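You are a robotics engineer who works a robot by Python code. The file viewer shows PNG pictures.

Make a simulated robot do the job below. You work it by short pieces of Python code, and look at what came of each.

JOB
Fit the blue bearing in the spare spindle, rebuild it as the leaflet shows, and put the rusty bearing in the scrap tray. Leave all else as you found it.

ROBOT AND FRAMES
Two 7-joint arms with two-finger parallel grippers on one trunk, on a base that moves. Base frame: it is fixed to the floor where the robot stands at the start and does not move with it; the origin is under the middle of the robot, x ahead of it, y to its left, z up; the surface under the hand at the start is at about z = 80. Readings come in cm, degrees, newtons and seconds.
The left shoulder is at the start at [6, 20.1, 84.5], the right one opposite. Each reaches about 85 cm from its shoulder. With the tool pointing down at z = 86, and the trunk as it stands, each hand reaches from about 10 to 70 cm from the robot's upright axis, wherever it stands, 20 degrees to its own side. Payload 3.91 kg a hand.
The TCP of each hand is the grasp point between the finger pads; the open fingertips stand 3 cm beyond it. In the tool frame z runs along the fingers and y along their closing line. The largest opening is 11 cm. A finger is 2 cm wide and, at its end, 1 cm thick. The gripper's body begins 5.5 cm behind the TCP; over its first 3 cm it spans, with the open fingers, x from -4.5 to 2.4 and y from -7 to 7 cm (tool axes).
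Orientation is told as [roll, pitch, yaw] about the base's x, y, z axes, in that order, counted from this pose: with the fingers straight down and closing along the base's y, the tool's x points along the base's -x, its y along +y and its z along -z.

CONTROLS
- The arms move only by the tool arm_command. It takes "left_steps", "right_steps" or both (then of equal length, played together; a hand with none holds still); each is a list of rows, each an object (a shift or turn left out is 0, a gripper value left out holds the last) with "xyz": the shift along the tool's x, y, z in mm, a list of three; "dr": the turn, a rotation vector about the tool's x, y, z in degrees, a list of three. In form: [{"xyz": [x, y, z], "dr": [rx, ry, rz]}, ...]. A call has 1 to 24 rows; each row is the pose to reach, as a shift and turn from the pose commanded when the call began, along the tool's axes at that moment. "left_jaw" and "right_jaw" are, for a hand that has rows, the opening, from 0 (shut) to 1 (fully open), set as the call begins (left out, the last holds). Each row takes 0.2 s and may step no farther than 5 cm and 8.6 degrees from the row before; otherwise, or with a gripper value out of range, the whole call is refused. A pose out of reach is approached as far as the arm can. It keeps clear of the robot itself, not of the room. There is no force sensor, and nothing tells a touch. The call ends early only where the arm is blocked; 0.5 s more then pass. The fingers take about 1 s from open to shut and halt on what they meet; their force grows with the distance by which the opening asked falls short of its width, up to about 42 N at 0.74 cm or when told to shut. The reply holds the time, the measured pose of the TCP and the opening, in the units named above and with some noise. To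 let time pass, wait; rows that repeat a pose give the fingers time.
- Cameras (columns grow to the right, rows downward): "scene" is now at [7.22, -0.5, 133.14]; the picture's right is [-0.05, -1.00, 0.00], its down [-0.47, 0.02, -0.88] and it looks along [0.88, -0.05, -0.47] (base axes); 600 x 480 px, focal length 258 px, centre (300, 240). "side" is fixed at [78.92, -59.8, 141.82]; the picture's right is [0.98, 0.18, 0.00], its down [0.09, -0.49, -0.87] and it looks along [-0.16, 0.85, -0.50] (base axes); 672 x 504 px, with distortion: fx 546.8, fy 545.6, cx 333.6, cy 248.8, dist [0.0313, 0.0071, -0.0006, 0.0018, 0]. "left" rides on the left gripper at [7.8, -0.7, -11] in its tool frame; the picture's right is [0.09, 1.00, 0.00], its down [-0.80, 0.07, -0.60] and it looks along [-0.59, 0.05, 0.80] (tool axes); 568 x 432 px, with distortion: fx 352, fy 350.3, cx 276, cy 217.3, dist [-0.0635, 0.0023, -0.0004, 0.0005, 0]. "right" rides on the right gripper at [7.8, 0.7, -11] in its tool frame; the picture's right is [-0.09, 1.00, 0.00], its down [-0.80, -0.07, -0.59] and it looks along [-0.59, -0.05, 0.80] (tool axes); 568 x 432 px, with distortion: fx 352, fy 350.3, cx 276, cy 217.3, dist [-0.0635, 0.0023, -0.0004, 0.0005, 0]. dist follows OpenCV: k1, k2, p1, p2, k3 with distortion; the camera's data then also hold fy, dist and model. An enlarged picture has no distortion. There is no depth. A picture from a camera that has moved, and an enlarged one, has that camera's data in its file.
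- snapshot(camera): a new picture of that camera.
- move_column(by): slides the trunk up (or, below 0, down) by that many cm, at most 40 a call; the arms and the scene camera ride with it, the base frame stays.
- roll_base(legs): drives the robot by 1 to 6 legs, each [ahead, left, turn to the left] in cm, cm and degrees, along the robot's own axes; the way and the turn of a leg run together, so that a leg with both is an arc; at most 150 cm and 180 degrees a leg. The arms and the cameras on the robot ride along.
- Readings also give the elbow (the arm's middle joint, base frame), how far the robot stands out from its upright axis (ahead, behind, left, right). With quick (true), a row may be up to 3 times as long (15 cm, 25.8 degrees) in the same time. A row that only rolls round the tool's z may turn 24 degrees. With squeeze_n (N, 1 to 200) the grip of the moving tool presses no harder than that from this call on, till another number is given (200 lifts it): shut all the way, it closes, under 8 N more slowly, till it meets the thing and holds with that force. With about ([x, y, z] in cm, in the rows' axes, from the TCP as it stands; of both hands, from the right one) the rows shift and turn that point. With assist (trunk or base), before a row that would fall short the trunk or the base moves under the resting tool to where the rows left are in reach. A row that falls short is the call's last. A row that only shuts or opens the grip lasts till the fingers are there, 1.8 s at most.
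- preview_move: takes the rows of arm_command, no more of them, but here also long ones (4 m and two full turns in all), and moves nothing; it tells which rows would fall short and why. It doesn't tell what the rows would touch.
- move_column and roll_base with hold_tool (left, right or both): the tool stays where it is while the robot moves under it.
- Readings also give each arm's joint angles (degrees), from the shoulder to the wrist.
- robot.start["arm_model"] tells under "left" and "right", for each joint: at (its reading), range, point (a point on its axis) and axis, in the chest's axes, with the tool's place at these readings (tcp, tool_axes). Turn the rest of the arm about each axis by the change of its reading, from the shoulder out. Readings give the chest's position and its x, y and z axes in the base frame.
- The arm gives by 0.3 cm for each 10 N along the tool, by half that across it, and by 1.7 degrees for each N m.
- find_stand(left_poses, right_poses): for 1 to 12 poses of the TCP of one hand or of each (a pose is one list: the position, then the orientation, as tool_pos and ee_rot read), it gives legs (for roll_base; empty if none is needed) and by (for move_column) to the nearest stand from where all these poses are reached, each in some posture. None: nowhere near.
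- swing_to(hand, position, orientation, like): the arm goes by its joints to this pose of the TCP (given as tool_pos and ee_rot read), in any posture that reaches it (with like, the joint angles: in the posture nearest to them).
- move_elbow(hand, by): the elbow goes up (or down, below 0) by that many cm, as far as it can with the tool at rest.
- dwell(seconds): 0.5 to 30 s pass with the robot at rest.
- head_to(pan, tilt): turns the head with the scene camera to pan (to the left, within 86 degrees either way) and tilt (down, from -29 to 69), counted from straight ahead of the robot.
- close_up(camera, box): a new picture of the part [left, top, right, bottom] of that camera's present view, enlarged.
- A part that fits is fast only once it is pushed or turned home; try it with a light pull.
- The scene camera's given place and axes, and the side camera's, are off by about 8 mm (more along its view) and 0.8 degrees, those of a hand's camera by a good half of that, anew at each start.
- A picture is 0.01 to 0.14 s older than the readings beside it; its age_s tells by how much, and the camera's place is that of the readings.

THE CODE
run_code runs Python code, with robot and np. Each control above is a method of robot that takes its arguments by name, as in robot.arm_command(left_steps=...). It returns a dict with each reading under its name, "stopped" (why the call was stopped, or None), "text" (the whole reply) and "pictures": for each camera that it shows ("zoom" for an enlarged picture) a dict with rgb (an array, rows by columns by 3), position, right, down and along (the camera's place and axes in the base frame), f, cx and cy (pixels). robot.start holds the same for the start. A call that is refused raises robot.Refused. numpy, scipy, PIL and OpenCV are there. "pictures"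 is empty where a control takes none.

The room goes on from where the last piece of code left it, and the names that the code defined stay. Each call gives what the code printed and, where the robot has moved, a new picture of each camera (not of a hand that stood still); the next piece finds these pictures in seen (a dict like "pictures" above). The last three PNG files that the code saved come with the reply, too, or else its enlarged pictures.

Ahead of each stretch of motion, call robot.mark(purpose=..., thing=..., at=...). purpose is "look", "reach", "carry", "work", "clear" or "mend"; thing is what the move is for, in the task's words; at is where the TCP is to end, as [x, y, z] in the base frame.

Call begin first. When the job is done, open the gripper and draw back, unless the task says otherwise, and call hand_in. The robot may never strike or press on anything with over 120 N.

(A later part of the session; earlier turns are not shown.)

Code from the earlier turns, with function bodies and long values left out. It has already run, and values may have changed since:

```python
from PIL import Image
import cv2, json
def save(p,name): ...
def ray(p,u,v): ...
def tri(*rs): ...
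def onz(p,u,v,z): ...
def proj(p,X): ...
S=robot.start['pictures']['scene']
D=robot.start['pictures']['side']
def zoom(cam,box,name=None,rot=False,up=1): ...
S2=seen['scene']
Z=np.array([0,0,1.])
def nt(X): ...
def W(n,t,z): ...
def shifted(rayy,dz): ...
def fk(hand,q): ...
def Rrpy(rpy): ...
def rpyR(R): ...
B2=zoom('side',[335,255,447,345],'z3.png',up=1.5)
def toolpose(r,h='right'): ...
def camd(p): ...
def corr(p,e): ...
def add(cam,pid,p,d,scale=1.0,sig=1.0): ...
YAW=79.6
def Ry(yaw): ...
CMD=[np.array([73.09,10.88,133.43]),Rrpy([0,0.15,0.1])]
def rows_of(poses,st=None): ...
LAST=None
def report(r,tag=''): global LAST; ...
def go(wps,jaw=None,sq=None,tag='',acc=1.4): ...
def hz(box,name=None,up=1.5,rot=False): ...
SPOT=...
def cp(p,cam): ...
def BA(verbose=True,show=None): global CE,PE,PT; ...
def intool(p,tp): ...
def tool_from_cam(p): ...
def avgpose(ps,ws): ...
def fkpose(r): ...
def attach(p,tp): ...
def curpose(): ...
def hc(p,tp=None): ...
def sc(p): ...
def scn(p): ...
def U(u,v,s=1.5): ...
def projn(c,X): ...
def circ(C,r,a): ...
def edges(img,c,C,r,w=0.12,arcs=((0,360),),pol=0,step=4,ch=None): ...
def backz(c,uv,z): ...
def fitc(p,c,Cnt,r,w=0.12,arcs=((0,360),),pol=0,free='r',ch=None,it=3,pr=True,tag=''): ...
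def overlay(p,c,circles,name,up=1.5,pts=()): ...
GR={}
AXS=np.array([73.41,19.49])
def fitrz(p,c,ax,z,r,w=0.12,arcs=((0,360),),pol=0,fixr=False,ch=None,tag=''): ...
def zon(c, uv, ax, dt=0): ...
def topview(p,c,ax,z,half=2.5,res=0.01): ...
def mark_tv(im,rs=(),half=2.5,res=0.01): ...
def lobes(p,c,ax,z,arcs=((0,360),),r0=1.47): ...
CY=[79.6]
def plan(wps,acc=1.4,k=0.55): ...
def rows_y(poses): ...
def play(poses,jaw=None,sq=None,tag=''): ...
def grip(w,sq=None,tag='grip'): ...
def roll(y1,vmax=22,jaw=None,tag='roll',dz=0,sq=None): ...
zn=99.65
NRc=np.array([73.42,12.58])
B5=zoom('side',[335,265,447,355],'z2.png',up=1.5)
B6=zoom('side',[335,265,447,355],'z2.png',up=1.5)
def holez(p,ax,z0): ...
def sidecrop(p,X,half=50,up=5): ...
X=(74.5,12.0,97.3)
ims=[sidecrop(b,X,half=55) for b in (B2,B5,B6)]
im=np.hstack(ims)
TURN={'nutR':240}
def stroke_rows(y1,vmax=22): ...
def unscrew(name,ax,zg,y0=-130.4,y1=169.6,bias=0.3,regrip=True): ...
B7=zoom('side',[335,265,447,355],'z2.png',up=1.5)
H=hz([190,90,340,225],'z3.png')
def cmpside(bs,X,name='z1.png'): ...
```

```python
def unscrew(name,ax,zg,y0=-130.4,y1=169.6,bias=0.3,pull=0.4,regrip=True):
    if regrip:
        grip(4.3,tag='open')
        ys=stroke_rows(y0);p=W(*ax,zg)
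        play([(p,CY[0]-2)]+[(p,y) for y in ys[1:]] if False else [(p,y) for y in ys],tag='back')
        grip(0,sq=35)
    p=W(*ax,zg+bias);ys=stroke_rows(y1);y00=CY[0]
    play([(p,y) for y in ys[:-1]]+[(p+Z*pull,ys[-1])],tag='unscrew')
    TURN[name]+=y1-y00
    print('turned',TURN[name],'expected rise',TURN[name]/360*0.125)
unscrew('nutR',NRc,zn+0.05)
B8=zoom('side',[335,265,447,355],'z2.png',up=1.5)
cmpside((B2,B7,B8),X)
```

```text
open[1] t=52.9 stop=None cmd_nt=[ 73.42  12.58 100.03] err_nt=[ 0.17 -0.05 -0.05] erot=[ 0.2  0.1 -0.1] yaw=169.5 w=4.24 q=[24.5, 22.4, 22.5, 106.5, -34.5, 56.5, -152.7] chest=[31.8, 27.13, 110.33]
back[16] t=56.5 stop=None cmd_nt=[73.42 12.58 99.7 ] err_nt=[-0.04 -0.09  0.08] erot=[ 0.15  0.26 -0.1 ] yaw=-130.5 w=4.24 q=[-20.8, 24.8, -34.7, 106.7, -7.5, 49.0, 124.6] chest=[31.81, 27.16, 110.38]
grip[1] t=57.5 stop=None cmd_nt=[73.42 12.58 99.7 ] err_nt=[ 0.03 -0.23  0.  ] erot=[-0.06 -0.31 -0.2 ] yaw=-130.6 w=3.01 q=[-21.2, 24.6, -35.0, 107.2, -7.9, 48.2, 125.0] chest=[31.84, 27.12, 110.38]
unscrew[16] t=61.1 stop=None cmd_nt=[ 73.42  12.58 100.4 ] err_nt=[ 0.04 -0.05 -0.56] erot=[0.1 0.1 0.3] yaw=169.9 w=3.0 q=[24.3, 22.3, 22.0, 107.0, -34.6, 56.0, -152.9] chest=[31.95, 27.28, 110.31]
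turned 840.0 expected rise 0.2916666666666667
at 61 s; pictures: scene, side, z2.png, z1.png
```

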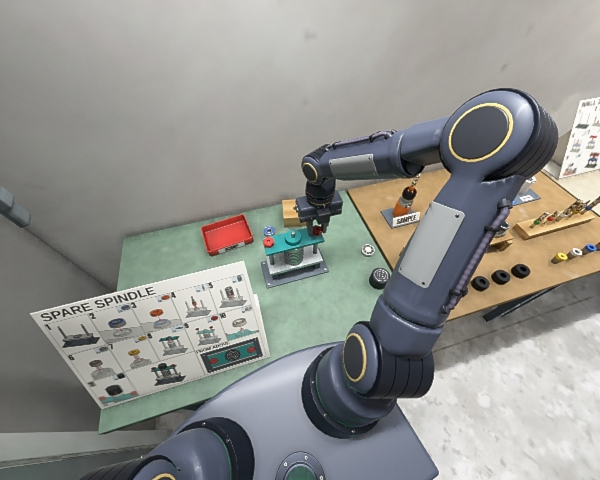

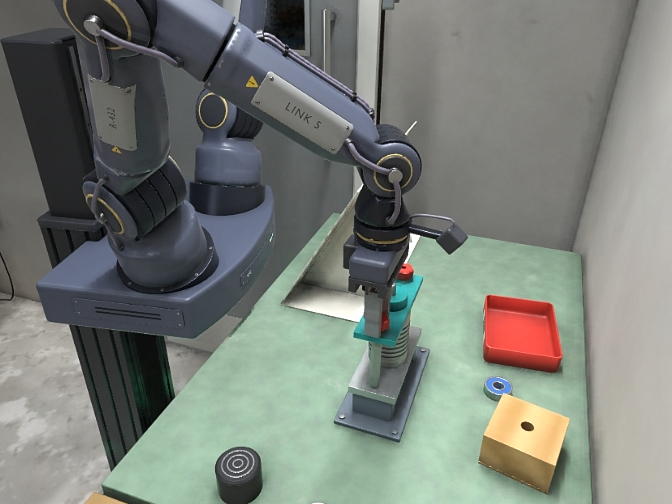

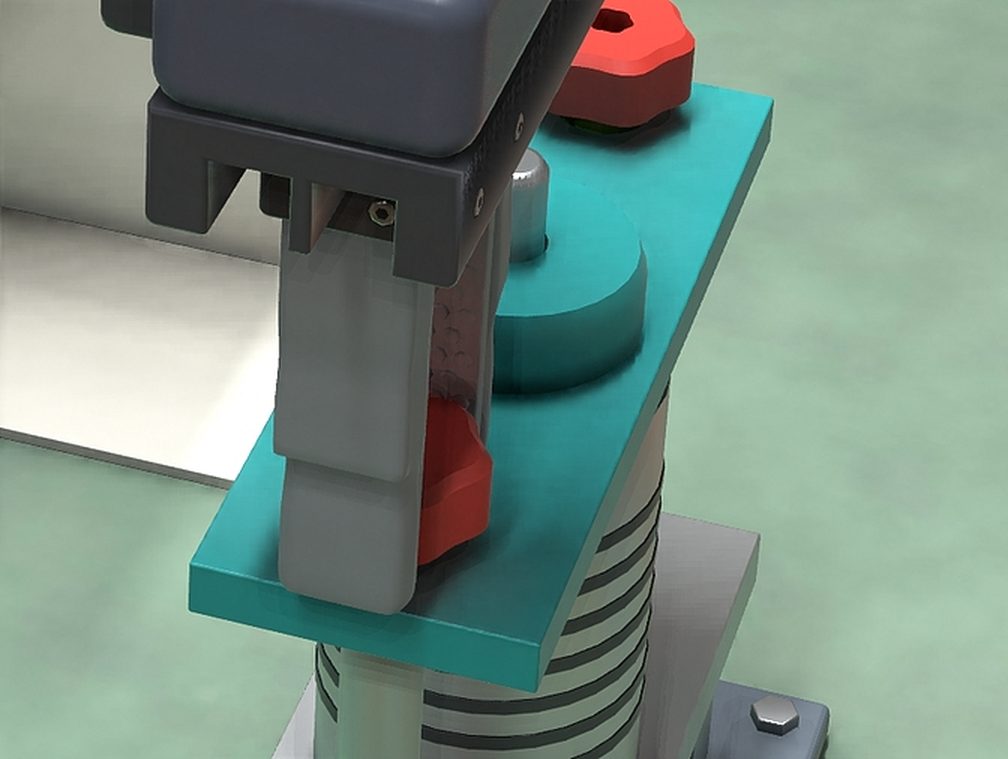

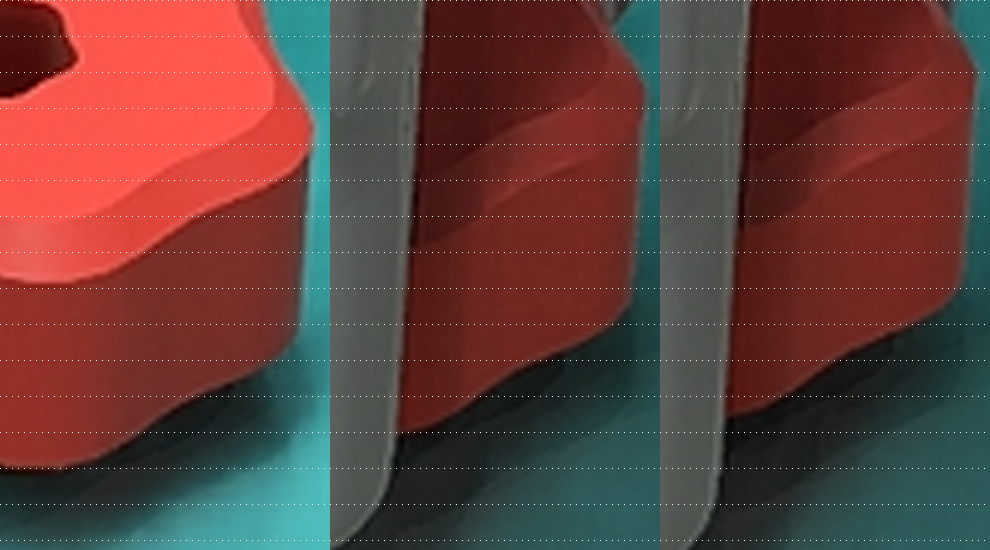

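```python
def errz(): return LAST['right_tool_pos'][2]-CMD[0][2]
for i in range(3):
    unscrew('nutR',NRc,zn-0.1+TURN['nutR']/360*0.125,bias=0.3,pull=0.35)
    if errz()>-0.2: break
B9=zoom('side',[335,265,447,355],'z2.png',up=1.5)
cmpside((B2,B8,B9),X)
```

```text
open[1] t=62.1 stop=None cmd_nt=[ 73.42  12.58 100.4 ] err_nt=[ 0.21 -0.09  0.1 ] erot=[0.2 0.1 0.1] yaw=169.7 w=4.29 q=[24.2, 22.1, 22.3, 106.1, -34.1, 57.1, -153.2] chest=[31.9, 27.15, 110.37]
back[16] t=65.8 stop=None cmd_nt=[73.42 12.58 99.84] err_nt=[ 0.   -0.14  0.06] erot=[-0.21  0.24 -0.1 ] yaw=-130.5 w=4.29 q=[-20.8, 24.5, -34.3, 106.8, -8.4, 49.2, 125.5] chest=[31.91, 27.18, 110.4]
grip[1] t=67.1 stop=None cmd_nt=[73.42 12.58 99.84] err_nt=[ 0.08 -0.14  0.05] erot=[ 0.05  0.09 -0.1 ] yaw=-130.5 w=2.94 q=[-20.5, 24.5, -34.2, 106.8, -8.1, 49.0, 125.2] chest=[31.94, 27.15, 110.4]
unscrew[16] t=70.7 stop=None cmd_nt=[ 73.42  12.58 100.49] err_nt=[ 0.02 -0.08 -0.43] erot=[0.3 0.1 0.4] yaw=170.0 w=2.91 q=[24.2, 22.2, 22.0, 106.9, -34.4, 56.2, -153.1] chest=[31.94, 27.08, 110.43]
turned 1140.0 expected rise 0.3958333333333333
open[1] t=71.8 stop=None cmd_nt=[ 73.42  12.58 100.49] err_nt=[ 0.01 -0.14  0.08] erot=[ 0.3  0.1 -0. ] yaw=169.6 w=4.27 q=[24.1, 21.8, 22.2, 106.4, -33.8, 57.0, -153.2] chest=[31.87, 27.12, 110.38]
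back[16] t=75.5 stop=None cmd_nt=[73.42 12.58 99.95] err_nt=[-0.15 -0.06  0.1 ] erot=[ 0.   0.  -0.4] yaw=-130.8 w=4.27 q=[-22.4, 24.9, -36.6, 106.8, -6.8, 48.9, 124.0] chest=[31.88, 27.14, 110.38]
grip[1] t=76.6 stop=None cmd_nt=[73.42 12.58 99.95] err_nt=[ 0.07 -0.05  0.15] erot=[0.05 0.09 0.3 ] yaw=-130.1 w=3.06 q=[-22.2, 24.9, -36.4, 106.7, -6.8, 49.0, 123.5] chest=[31.88, 27.16, 110.38]
unscrew[16] t=80.2 stop=None cmd_nt=[ 73.42  12.58 100.6 ] err_nt=[-0.02 -0.01 -0.44] erot=[0.1 0.  0.3] yaw=169.9 w=3.06 q=[22.9, 21.9, 20.6, 106.8, -33.9, 56.2, -153.4] chest=[31.97, 27.06, 110.31]
turned 1440.0 expected rise 0.5
open[1] t=81.2 stop=None cmd_nt=[ 73.42  12.58 100.6 ] err_nt=[-0.04 -0.02  0.  ] erot=[-0.   0.2  0. ] yaw=169.6 w=4.3 q=[22.8, 21.6, 20.7, 106.5, -33.5, 56.9, -153.2] chest=[31.79, 27.23, 110.5]
back[16] t=84.8 stop=None cmd_nt=[ 73.42  12.58 100.05] err_nt=[ 0.04 -0.19  0.14] erot=[ 0.09 -0.05 -0.  ] yaw=-130.4 w=4.3 q=[-22.1, 24.6, -36.0, 106.7, -7.2, 49.3, 124.2] chest=[31.8, 27.25, 110.46]
grip[1] t=85.8 stop=None cmd_nt=[ 73.42  12.58 100.05] err_nt=[ 0.08 -0.22  0.09] erot=[ 0.05  0.09 -0.  ] yaw=-130.4 w=3.06 q=[-22.0, 24.7, -36.0, 106.6, -7.2, 49.3, 124.1] chest=[31.79, 27.23, 110.46]
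unscrew[16] t=89.4 stop=None cmd_nt=[ 73.42  12.58 100.7 ] err_nt=[ 0.03 -0.01  0.1 ] erot=[-0.1  0.1  0.3] yaw=169.9 w=3.06 q=[22.7, 21.5, 20.8, 106.3, -33.4, 57.2, -153.7] chest=[31.79, 27.23, 110.46]
turned 1740.0 expected rise 0.6041666666666666
at 89 s; pictures: scene, right, side, z2.png, z1.png
```

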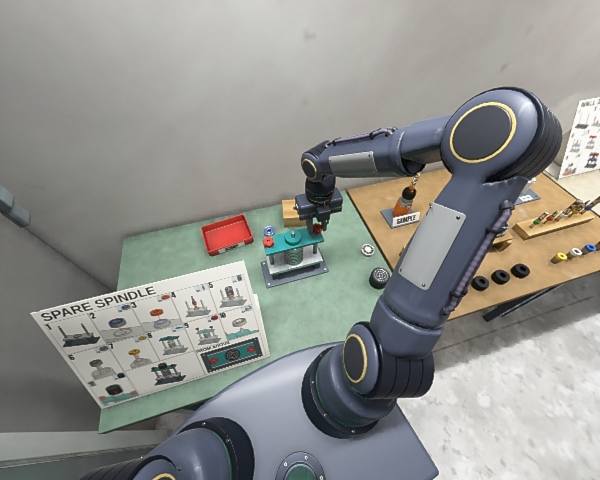

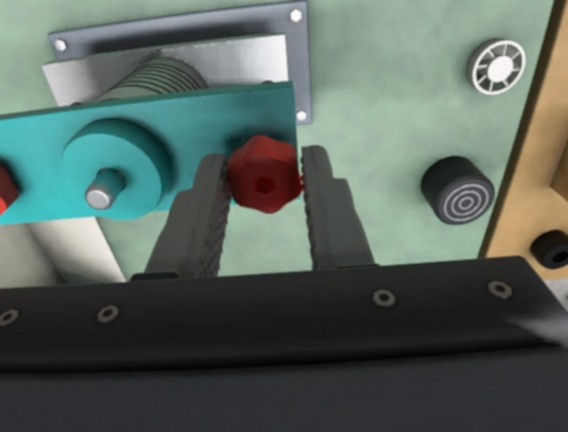

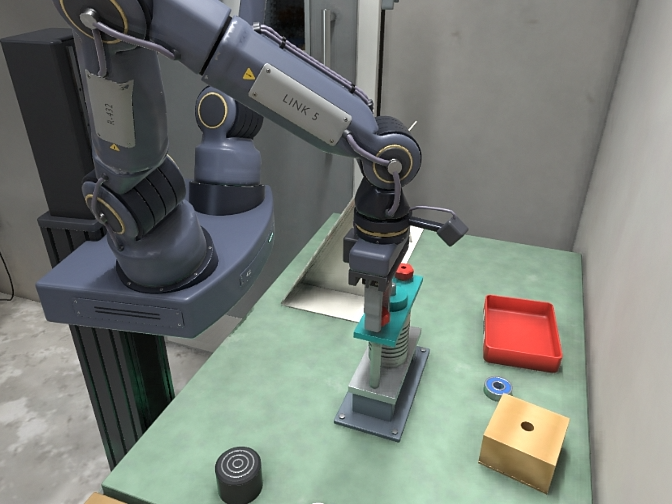

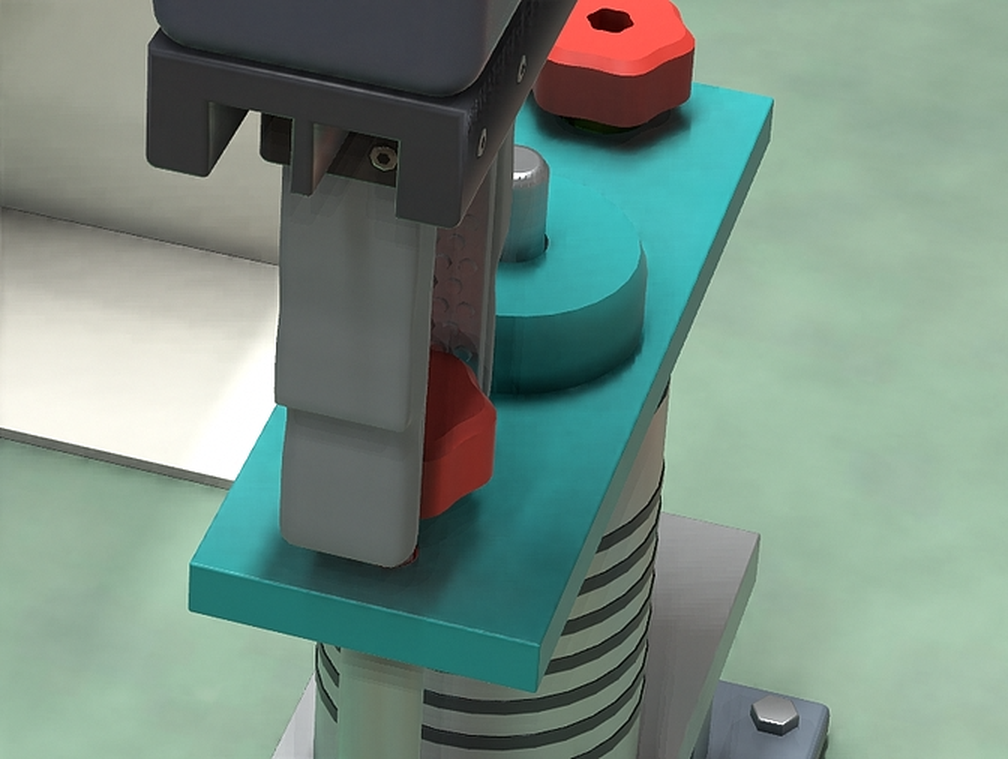

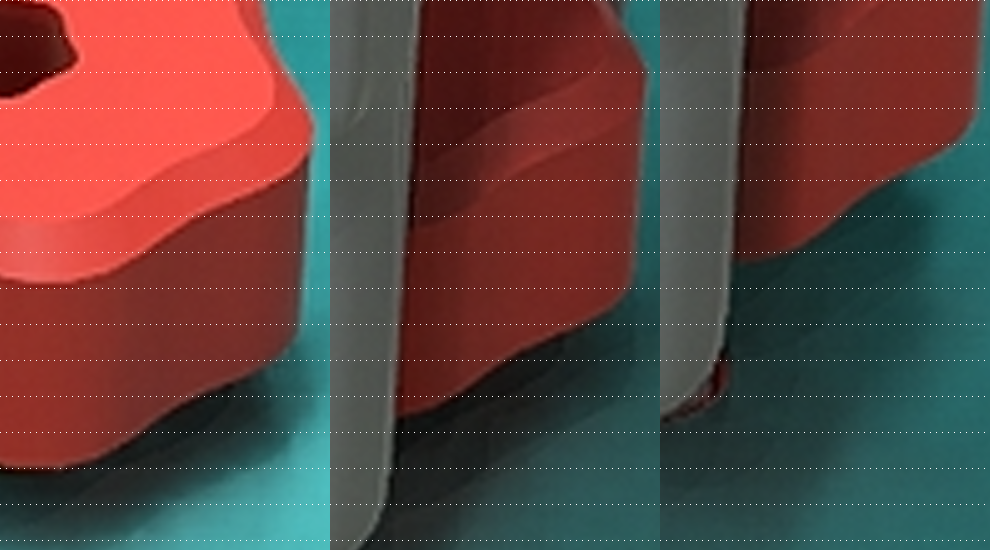

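```python
def go(wps,jaw=None,sq=None,tag='',acc=1.4):
    ps=plan(wps,acc)
    if 24<len(ps)<=28:
        for a in (1.8,2.2,2.8):
            p2=plan(wps,a)
            if len(p2)<=24: ps=p2;break
    return play(ps,jaw,sq,tag)
GR['nutR']=dict(pick=np.array([*NRc,100.7]),bottom=-3.4)
SPOT['nutR']=(72.5,-1.5);SPOT['nutL']=(72.5,2.9)
s=SPOT['nutR'];zf=83.36
robot.mark(purpose='carry',thing='right red nut',at=list(W(*s,zf)))
go([(W(*NRc,103.8),169.6,1.5,1.8),(W(*s,103),109.6,4.6,7),(W(*s,zf+2.5),49.6,4.4,1.5),(W(*s,zf+0.6),49.6,2,0),(W(*s,zf),49.6,0.5)],tag='set nutR')
H0=hz([190,90,340,225]);lobes(H0,hc(H0),s,81.6)
robot.mark(purpose='clear',thing='right red nut',at=list(W(*s,87)))
grip(4.3,tag='open')
GR['nutR']['park']=np.array([*s,zf])
H=hz([190,90,340,225],'z1.png');lobes(H,hc(H),s,81.6)
B5=zoom('side',[335,255,447,345],'z2.png',up=1.5)
```

```text
set nutR[21] t=94.0 stop=None cmd_nt=[72.5  -1.5  83.36] err_nt=[-0.11 -0.03  0.12] erot=[-0.05 -0.09  0.1 ] yaw=49.7 w=3.06 q=[27.4, 39.0, -9.3, 104.3, -23.6, 27.4, -63.6] chest=[31.8, 27.2, 110.46]
nut centre [72.481 -1.547] r [ 1.522 -0.091] lobe angle (nt) 5.2 mad 0.006 120
open[1] t=94.8 stop=None cmd_nt=[72.5  -1.5  83.36] err_nt=[ 0.04 -0.1   0.05] erot=[0.  0.  0.1] yaw=49.7 w=4.32 q=[27.5, 39.1, -9.2, 104.1, -23.5, 27.7, -63.7] chest=[31.8, 27.2, 110.46]
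nut centre [72.463 -1.576] r [1.512 0.094] lobe angle (nt) 5.7 mad 0.006 120
at 95 s; pictures: scene, right, side, z1.png, z2.png
```

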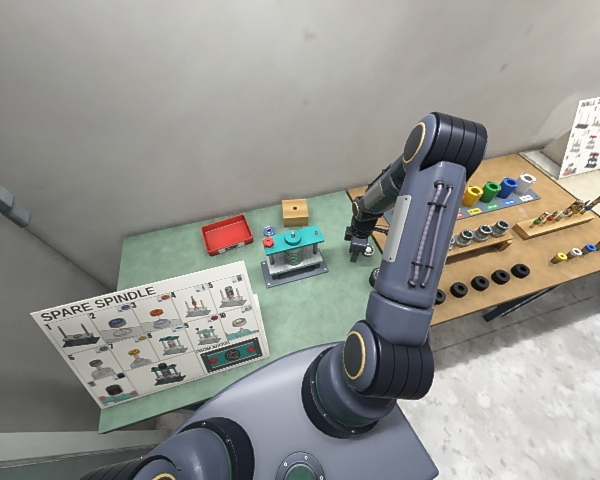

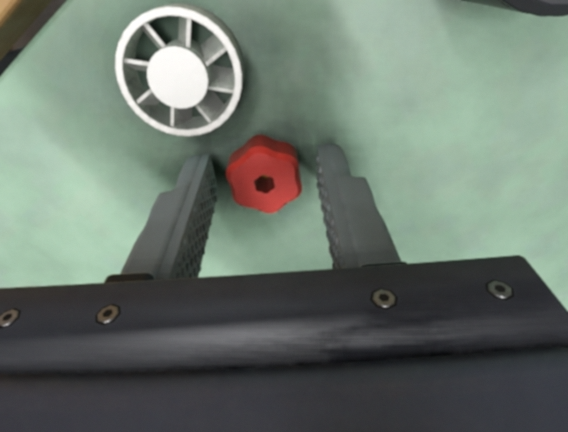

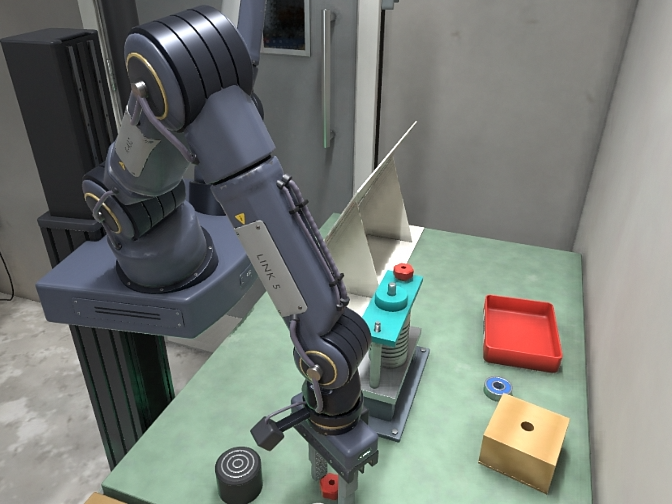

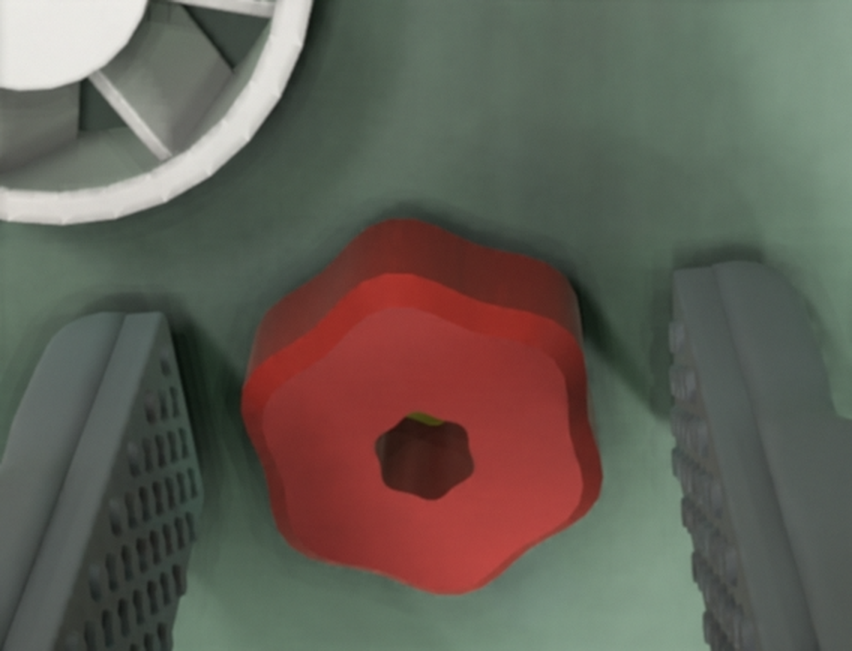

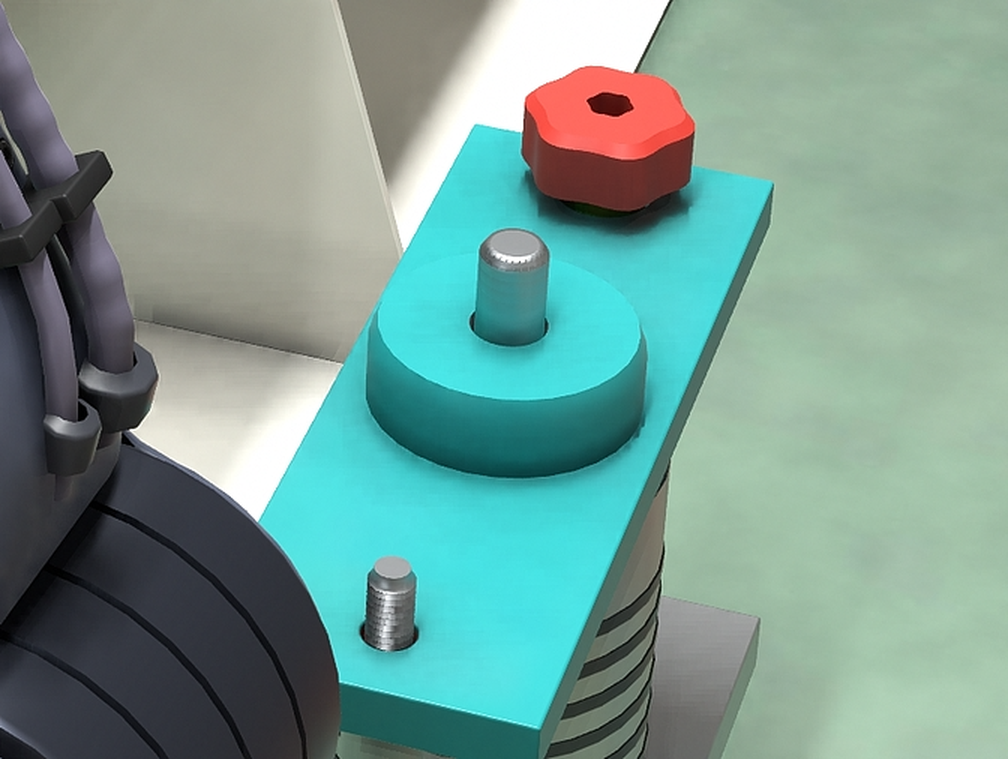

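```python
a=zoom('scene',[215,240,275,288],'z1.png',up=1.5)
b=zoom('side',[240,395,400,504],'z2.png',up=1.5)
sn=robot.snapshot(camera='scene')['pictures']['scene']
print(nt(tri(ray(scn(S2),219,302),ray(scn(S),204,224),ray(scn(sn),245,261))[0]))
c=sc(D)
for uv in [(453,254),(468,236),(440,240)]: print(zon(c,uv,(0,11.0)))
print(zon(sc(B5),U(514,241),AXS),zon(sc(B5),U(393,567),(0,12.46)),zon(sc(B5),U(510,325),AXS),zon(sc(B5),U(390,633),(0,12.46)))
```

```text
[ 63.248  33.084 106.523]
[ 82.229  11.    110.673]
[ 83.589  11.    113.28 ]
[ 80.586  11.    112.176]
[73.41 19.49 99.32] [73.469 12.46  97.459] [73.443 19.49  97.611] [73.482 12.46  96.145]
at 95 s; pictures: z1.png, z2.png
```

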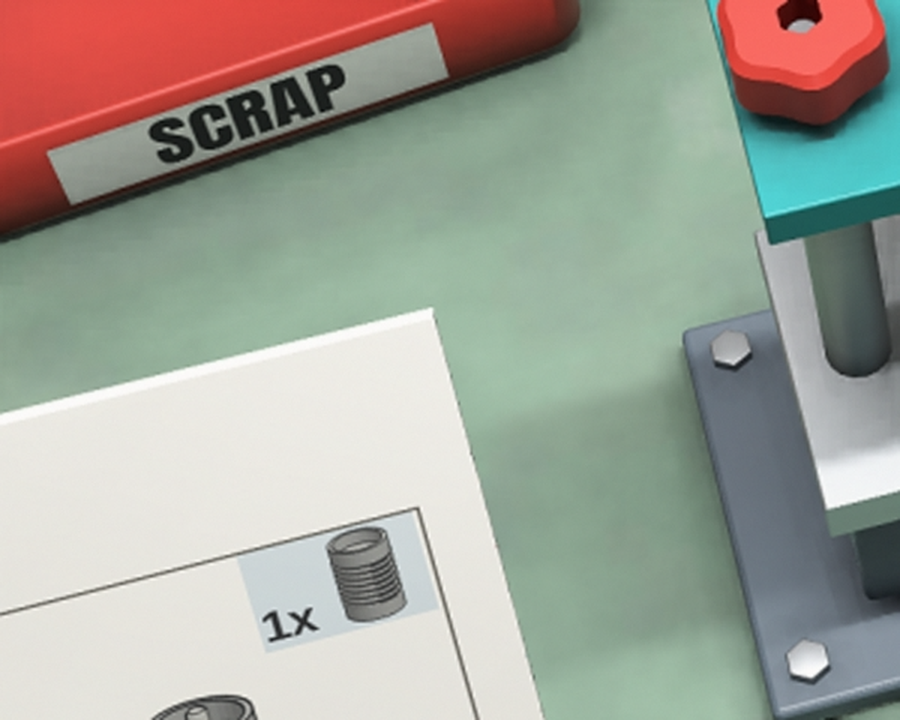

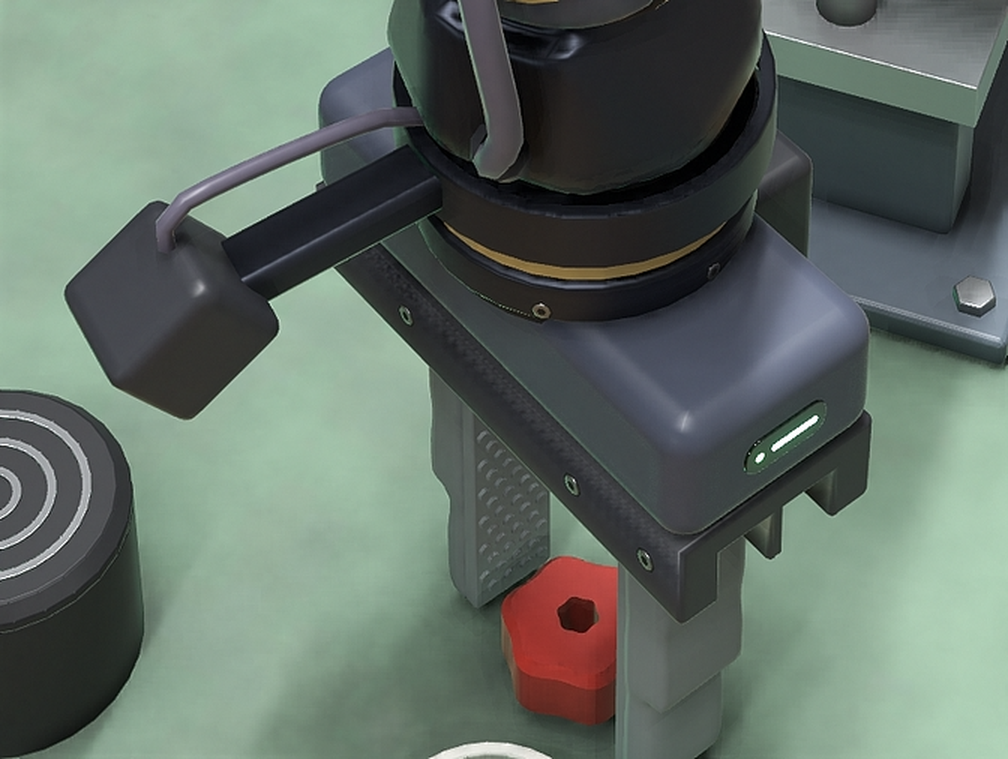

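```python
NLc=np.array([73.37,26.55]);zn=99.62
robot.mark(purpose='reach',thing='left red nut',at=list(W(*NLc,zn)))
wp=[(W(*s,86),49.6,3,1.0),(W(*s,105),-20,4.6,10),(W(*NLc,104.5),-110,4.6,2.5),(W(*NLc,103),-115,3)]
print(len(plan(wp)))
go(wp,tag='over nutL')
H=hz([190,50,340,185],'z1.png');lobes(H,hc(H),NLc,97.87)
```

```text
26
over nutL[24] t=100.1 stop=None cmd_nt=[ 73.37  26.55 103.  ] err_nt=[ 0.16 -0.24 -0.01] erot=[0.12 0.07 0.1 ] yaw=-114.9 w=4.32 q=[-33.4, 30.1, -26.2, 100.3, -8.2, 55.9, 129.9] chest=[31.8, 27.28, 110.46]
nut centre [73.2   26.687] r [ 1.519 -0.089] lobe angle (nt) 0.3 mad 0.004 120
at 100 s; pictures: scene, right, side, z1.png
```

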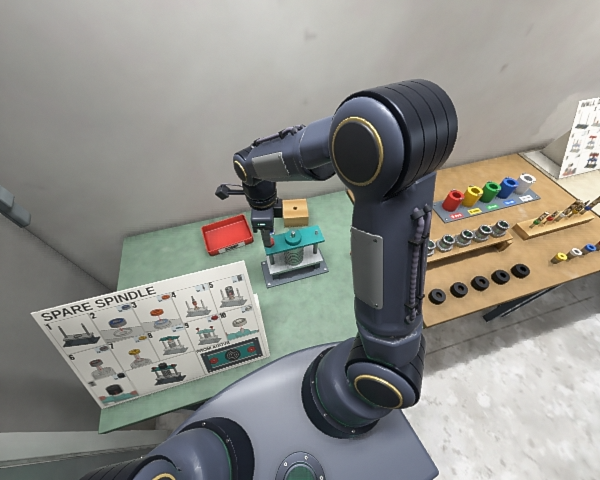

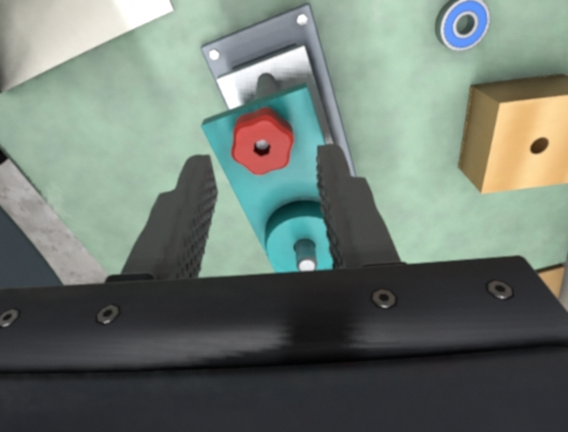

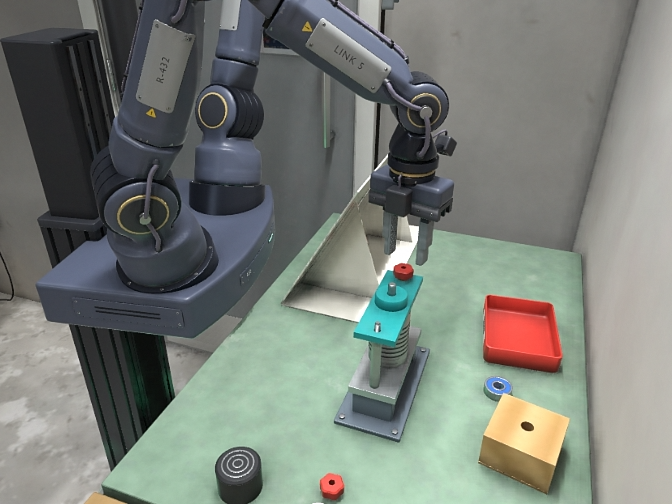

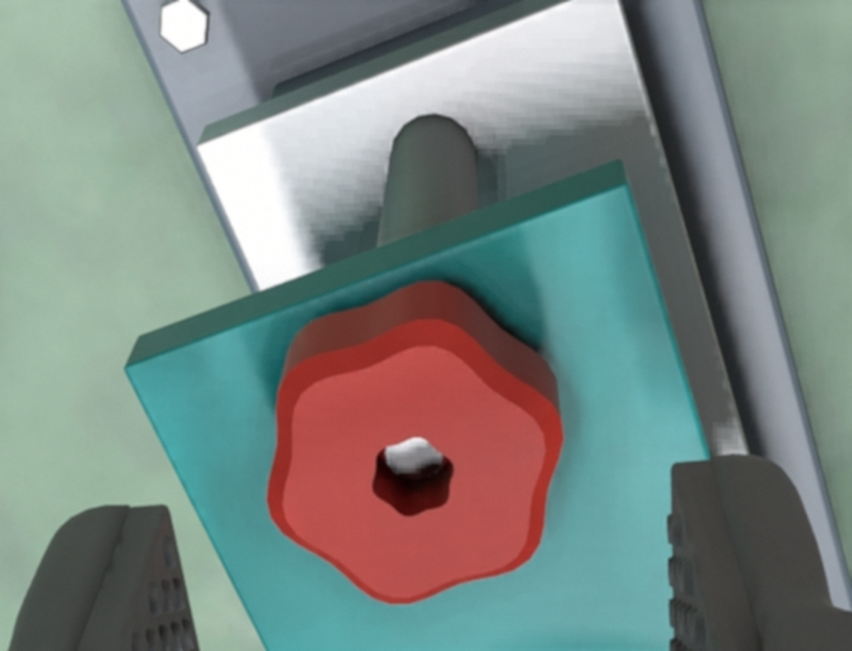

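```python
NLc=np.array([73.31,26.58]);TURN['nutL']=0
go([(W(*NLc,zn),-130.4,1.6)],tag='down')
grip(0,sq=35)
robot.mark(purpose='work',thing='left red nut',at=list(W(*NLc,zn+1)))
unscrew('nutL',NLc,zn,bias=0.15,pull=0,regrip=False)
for i in range(3):
    unscrew('nutL',NLc,zn-0.05+TURN['nutL']/360*0.125,bias=0.15,pull=0)
unscrew('nutL',NLc,zn-0.05+TURN['nutL']/360*0.125,bias=0.3,pull=0.35)
B9=zoom('side',[360,235,447,305],'z2.png',up=1.5)
H=hz([190,90,340,225],'z1.png')
```

```text
down[7] t=101.8 stop=None cmd_nt=[73.31 26.58 99.62] err_nt=[-0.13  0.08  0.14] erot=[-0.05 -0.09 -0.1 ] yaw=-130.5 w=4.32 q=[-34.9, 34.2, -29.7, 102.9, -4.9, 49.9, 143.0] chest=[31.76, 27.2, 110.4]
grip[1] t=103.0 stop=None cmd_nt=[73.31 26.58 99.62] err_nt=[ 0.15 -0.21  0.25] erot=[-0.24 -0.21  0.  ] yaw=-130.4 w=2.97 q=[-34.9, 34.1, -29.9, 102.9, -5.0, 49.9, 143.0] chest=[31.8, 27.15, 110.4]
unscrew[16] t=106.6 stop=None cmd_nt=[73.31 26.58 99.77] err_nt=[-0.02  0.07  0.21] erot=[ 0.1  0.1 -0. ] yaw=169.6 w=2.95 q=[14.2, 35.8, 36.2, 102.7, -45.2, 63.0, -124.8] chest=[31.79, 27.16, 110.45]
turned 300.0 expected rise 0.10416666666666667
open[1] t=107.4 stop=None cmd_nt=[73.31 26.58 99.77] err_nt=[-0.09 -0.14  0.1 ] erot=[-0.   0.2  0.1] yaw=169.7 w=4.36 q=[14.2, 35.8, 36.2, 103.0, -45.2, 62.9, -124.7] chest=[31.76, 27.16, 110.44]
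back[16] t=111.0 stop=None cmd_nt=[73.31 26.58 99.67] err_nt=[0.08 0.02 0.22] erot=[-0.16  0.32 -0.3 ] yaw=-130.7 w=4.36 q=[-34.0, 34.1, -28.6, 102.2, -5.5, 50.8, 143.7] chest=[31.75, 27.2, 110.36]
grip[1] t=112.1 stop=None cmd_nt=[73.31 26.58 99.67] err_nt=[ 0.12 -0.01  0.26] erot=[-0.24 -0.21  0.1 ] yaw=-130.3 w=3.03 q=[-34.3, 33.9, -28.8, 102.5, -5.8, 50.3, 143.6] chest=[31.79, 27.18, 110.36]
unscrew[16] t=115.6 stop=None cmd_nt=[73.31 26.58 99.82] err_nt=[ 0.11 -0.13  0.19] erot=[-0.1 -0.1  0.3] yaw=169.9 w=3.02 q=[13.6, 35.5, 35.6, 102.4, -44.7, 63.2, -125.5] chest=[31.79, 27.16, 110.36]
turned 600.0 expected rise 0.20833333333333334
open[1] t=116.4 stop=None cmd_nt=[73.31 26.58 99.82] err_nt=[-0.02  0.02 -0.03] erot=[-0.1 -0.1  0.1] yaw=169.7 w=4.26 q=[13.5, 35.5, 35.4, 102.7, -44.8, 62.9, -125.2] chest=[31.75, 27.17, 110.36]
back[16] t=120.1 stop=None cmd_nt=[73.31 26.58 99.78] err_nt=[0.06 0.   0.06] erot=[ 0.01  0.22 -0.1 ] yaw=-130.5 w=4.26 q=[-34.0, 33.9, -28.8, 102.3, -5.3, 50.6, 143.2] chest=[31.84, 27.25, 110.27]
grip[1] t=121.1 stop=None cmd_nt=[73.31 26.58 99.78] err_nt=[ 0.08 -0.03  0.1 ] erot=[-0.29 -0.3   0.  ] yaw=-130.4 w=3.07 q=[-34.4, 33.8, -29.0, 102.6, -5.6, 50.2, 143.5] chest=[31.86, 27.25, 110.27]
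unscrew[16] t=124.7 stop=None cmd_nt=[73.31 26.58 99.93] err_nt=[ 0.11 -0.05  0.08] erot=[ 0.   0.1 -0.1] yaw=169.5 w=3.07 q=[13.5, 35.6, 35.4, 102.3, -44.5, 63.2, -125.3] chest=[31.81, 27.21, 110.57]
turned 900.0 expected rise 0.3125
open[1] t=125.4 stop=None cmd_nt=[73.31 26.58 99.93] err_nt=[ 0.03 -0.04  0.09] erot=[-0.1  0.2  0. ] yaw=169.6 w=4.28 q=[13.4, 35.6, 35.3, 102.4, -44.5, 63.2, -125.3] chest=[31.8, 27.2, 110.56]
back[16] t=129.0 stop=None cmd_nt=[73.31 26.58 99.88] err_nt=[ 0.02 -0.07  0.13] erot=[-0.04  0.14 -0.1 ] yaw=-130.5 w=4.28 q=[-34.2, 33.8, -29.0, 102.5, -5.4, 50.5, 143.3] chest=[31.76, 27.16, 110.44]
grip[1] t=130.1 stop=None cmd_nt=[73.31 26.58 99.88] err_nt=[ 0.06 -0.23  0.06] erot=[-0.22  0.01 -0.1 ] yaw=-130.5 w=2.96 q=[-34.3, 33.8, -29.0, 102.4, -5.5, 50.7, 143.4] chest=[31.79, 27.12, 110.44]
unscrew[16] t=133.7 stop=None cmd_nt=[ 73.31  26.58 100.03] err_nt=[ 0.16 -0.16 -0.09] erot=[0.1 0.  0.1] yaw=169.7 w=2.91 q=[14.1, 35.6, 36.3, 102.5, -45.0, 63.4, -125.0] chest=[31.92, 27.29, 110.4]
turned 1200.0 expected rise 0.4166666666666667
open[1] t=134.5 stop=None cmd_nt=[ 73.31  26.58 100.03] err_nt=[-0.   -0.17  0.16] erot=[-0.   0.1  0.2] yaw=169.8 w=4.3 q=[14.1, 35.6, 36.4, 102.4, -44.9, 63.6, -125.1] chest=[31.87, 27.29, 110.4]
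back[16] t=138.1 stop=None cmd_nt=[73.31 26.58 99.99] err_nt=[-0.03 -0.01 -0.02] erot=[ 0.1   0.17 -0.  ] yaw=-130.4 w=4.3 q=[-33.8, 33.6, -28.1, 102.5, -5.8, 50.8, 143.8] chest=[31.78, 27.16, 110.35]
grip[1] t=139.0 stop=None cmd_nt=[73.31 26.58 99.99] err_nt=[ 0.13 -0.14  0.2 ] erot=[-0.2  -0.35 -0.  ] yaw=-130.4 w=3.02 q=[-34.0, 33.5, -28.3, 102.6, -6.2, 50.4, 144.0] chest=[31.8, 27.11, 110.35]
unscrew[16] t=142.7 stop=None cmd_nt=[ 73.31  26.58 100.64] err_nt=[ 0.16 -0.09  0.07] erot=[-0.1 -0.   0. ] yaw=169.6 w=3.02 q=[13.4, 34.9, 36.0, 101.9, -43.9, 64.3, -125.7] chest=[31.78, 27.11, 110.34]
turned 1500.0 expected rise 0.5208333333333334
at 143 s; pictures: scene, right, side, z2.png, z1.png
```

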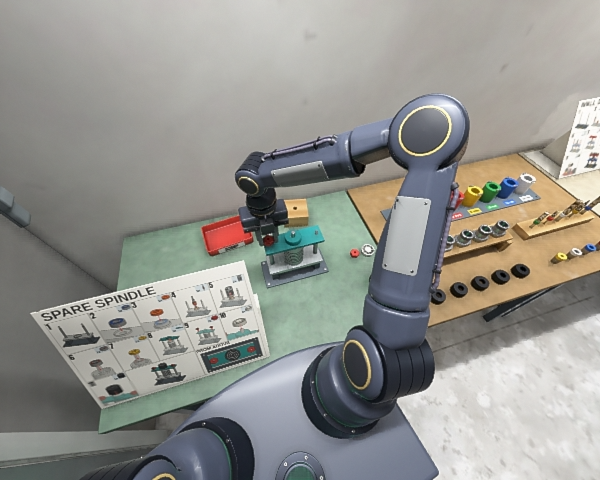

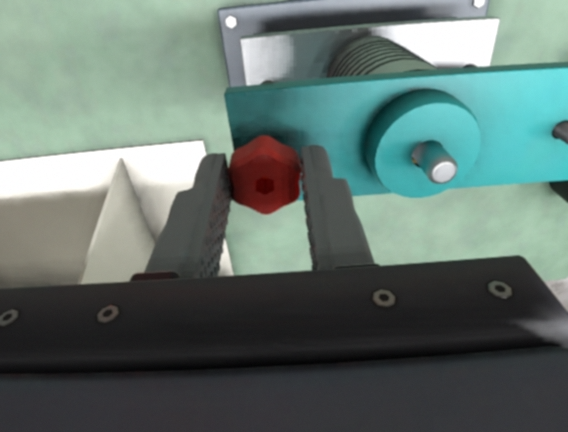

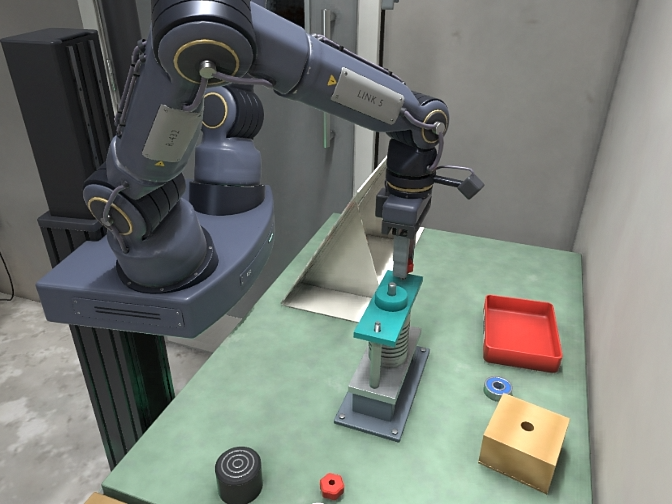

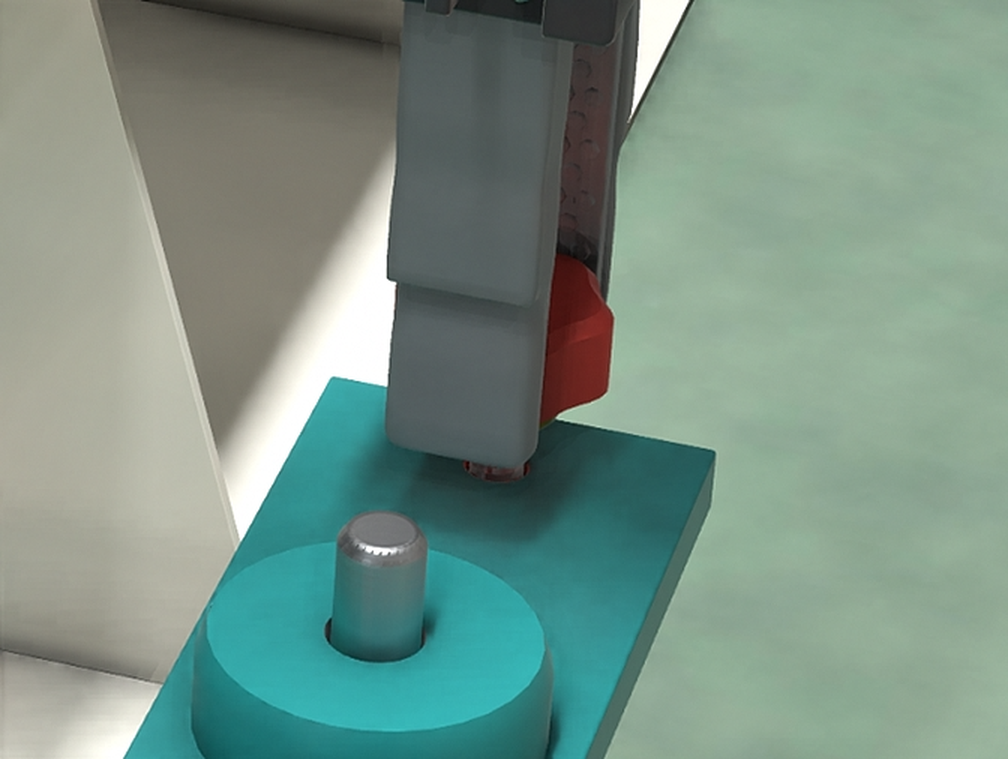

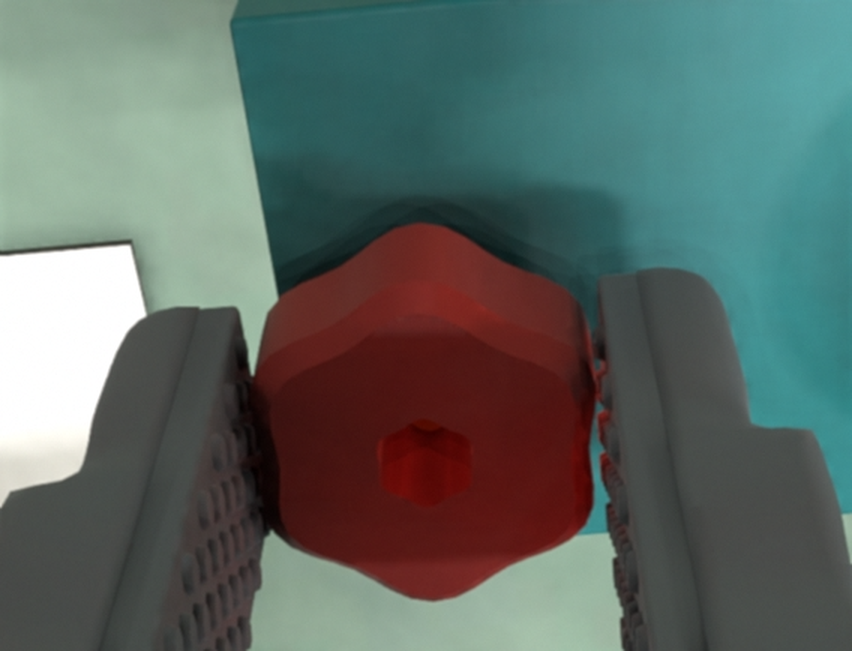

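```python
print('plate underside',zon(sc(B2),U(189,694),(0,10.97)),zon(sc(B2),U(190,648),(0,10.97)))
s=SPOT['nutL'];zf=83.33
robot.mark(purpose='carry',thing='left red nut',at=list(W(*s,zf)))
go([(W(*NLc,105),169.6,1.8,2.2),(W(*s,104.5),100,4.6,7),(W(*s,zf+4),YAW,4.2,1.5),(W(*s,zf+0.6),YAW,2.5,0),(W(*s,zf),YAW,0.5)],tag='set nutL')
H0=hz([190,90,340,225]);lobes(H0,hc(H0),s,81.6)
robot.mark(purpose='clear',thing='left red nut',at=list(W(*s,87)))
grip(4.3,tag='open')
GR['nutL']=dict(park=np.array([*s,zf]))
H=hz([190,90,340,225]);lobes(H,hc(H),s,81.6)
C0=np.array([73.40,19.55]);YP=79.9
robot.mark(purpose='reach',thing='teal top plate',at=list(W(*C0,98.25)))
go([(W(*s,105),YAW,4.5,8),(W(*C0,105),YP,4.5,3),(W(*C0,98.25),YP,1.6)],jaw=7.4,tag='at plate')
H=hz([150,60,380,240],'z1.png')
B5=zoom('side',[335,255,447,345],'z2.png',up=1.5)
```

```text
plate underside [70.614 10.97  95.195] [70.607 10.97  96.123]
set nutL[20] t=147.1 stop=None cmd_nt=[72.5   2.9  83.33] err_nt=[-0.02 -0.24  0.25] erot=[-0.1  0.1  0.1] yaw=79.7 w=3.02 q=[34.2, 39.8, 7.1, 107.0, -45.9, 31.5, -69.4] chest=[31.72, 27.07, 110.43]
nut centre [72.486  2.86 ] r [ 1.501 -0.091] lobe angle (nt) 26.8 mad 0.011 120
open[1] t=147.8 stop=None cmd_nt=[72.5   2.9  83.33] err_nt=[-0.04 -0.11 -0.03] erot=[-0.1  0.2  0.1] yaw=79.7 w=4.32 q=[34.2, 40.0, 7.0, 107.0, -46.0, 31.4, -69.2] chest=[31.77, 27.04, 110.4]
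nut centre [72.488  2.944] r [1.529 0.09 ] lobe angle (nt) 26.8 mad 0.009 120
at plate[14] t=151.1 stop=None cmd_nt=[73.4  19.55 98.25] err_nt=[ 0.26 -0.18  0.01] erot=[-0.1  0.3 -0.2] yaw=79.7 w=7.39 q=[13.4, 28.8, 20.2, 106.4, -37.3, 54.7, -50.5] chest=[31.82, 27.17, 110.43]
at 151 s; pictures: scene, right, side, z1.png, z2.png
```

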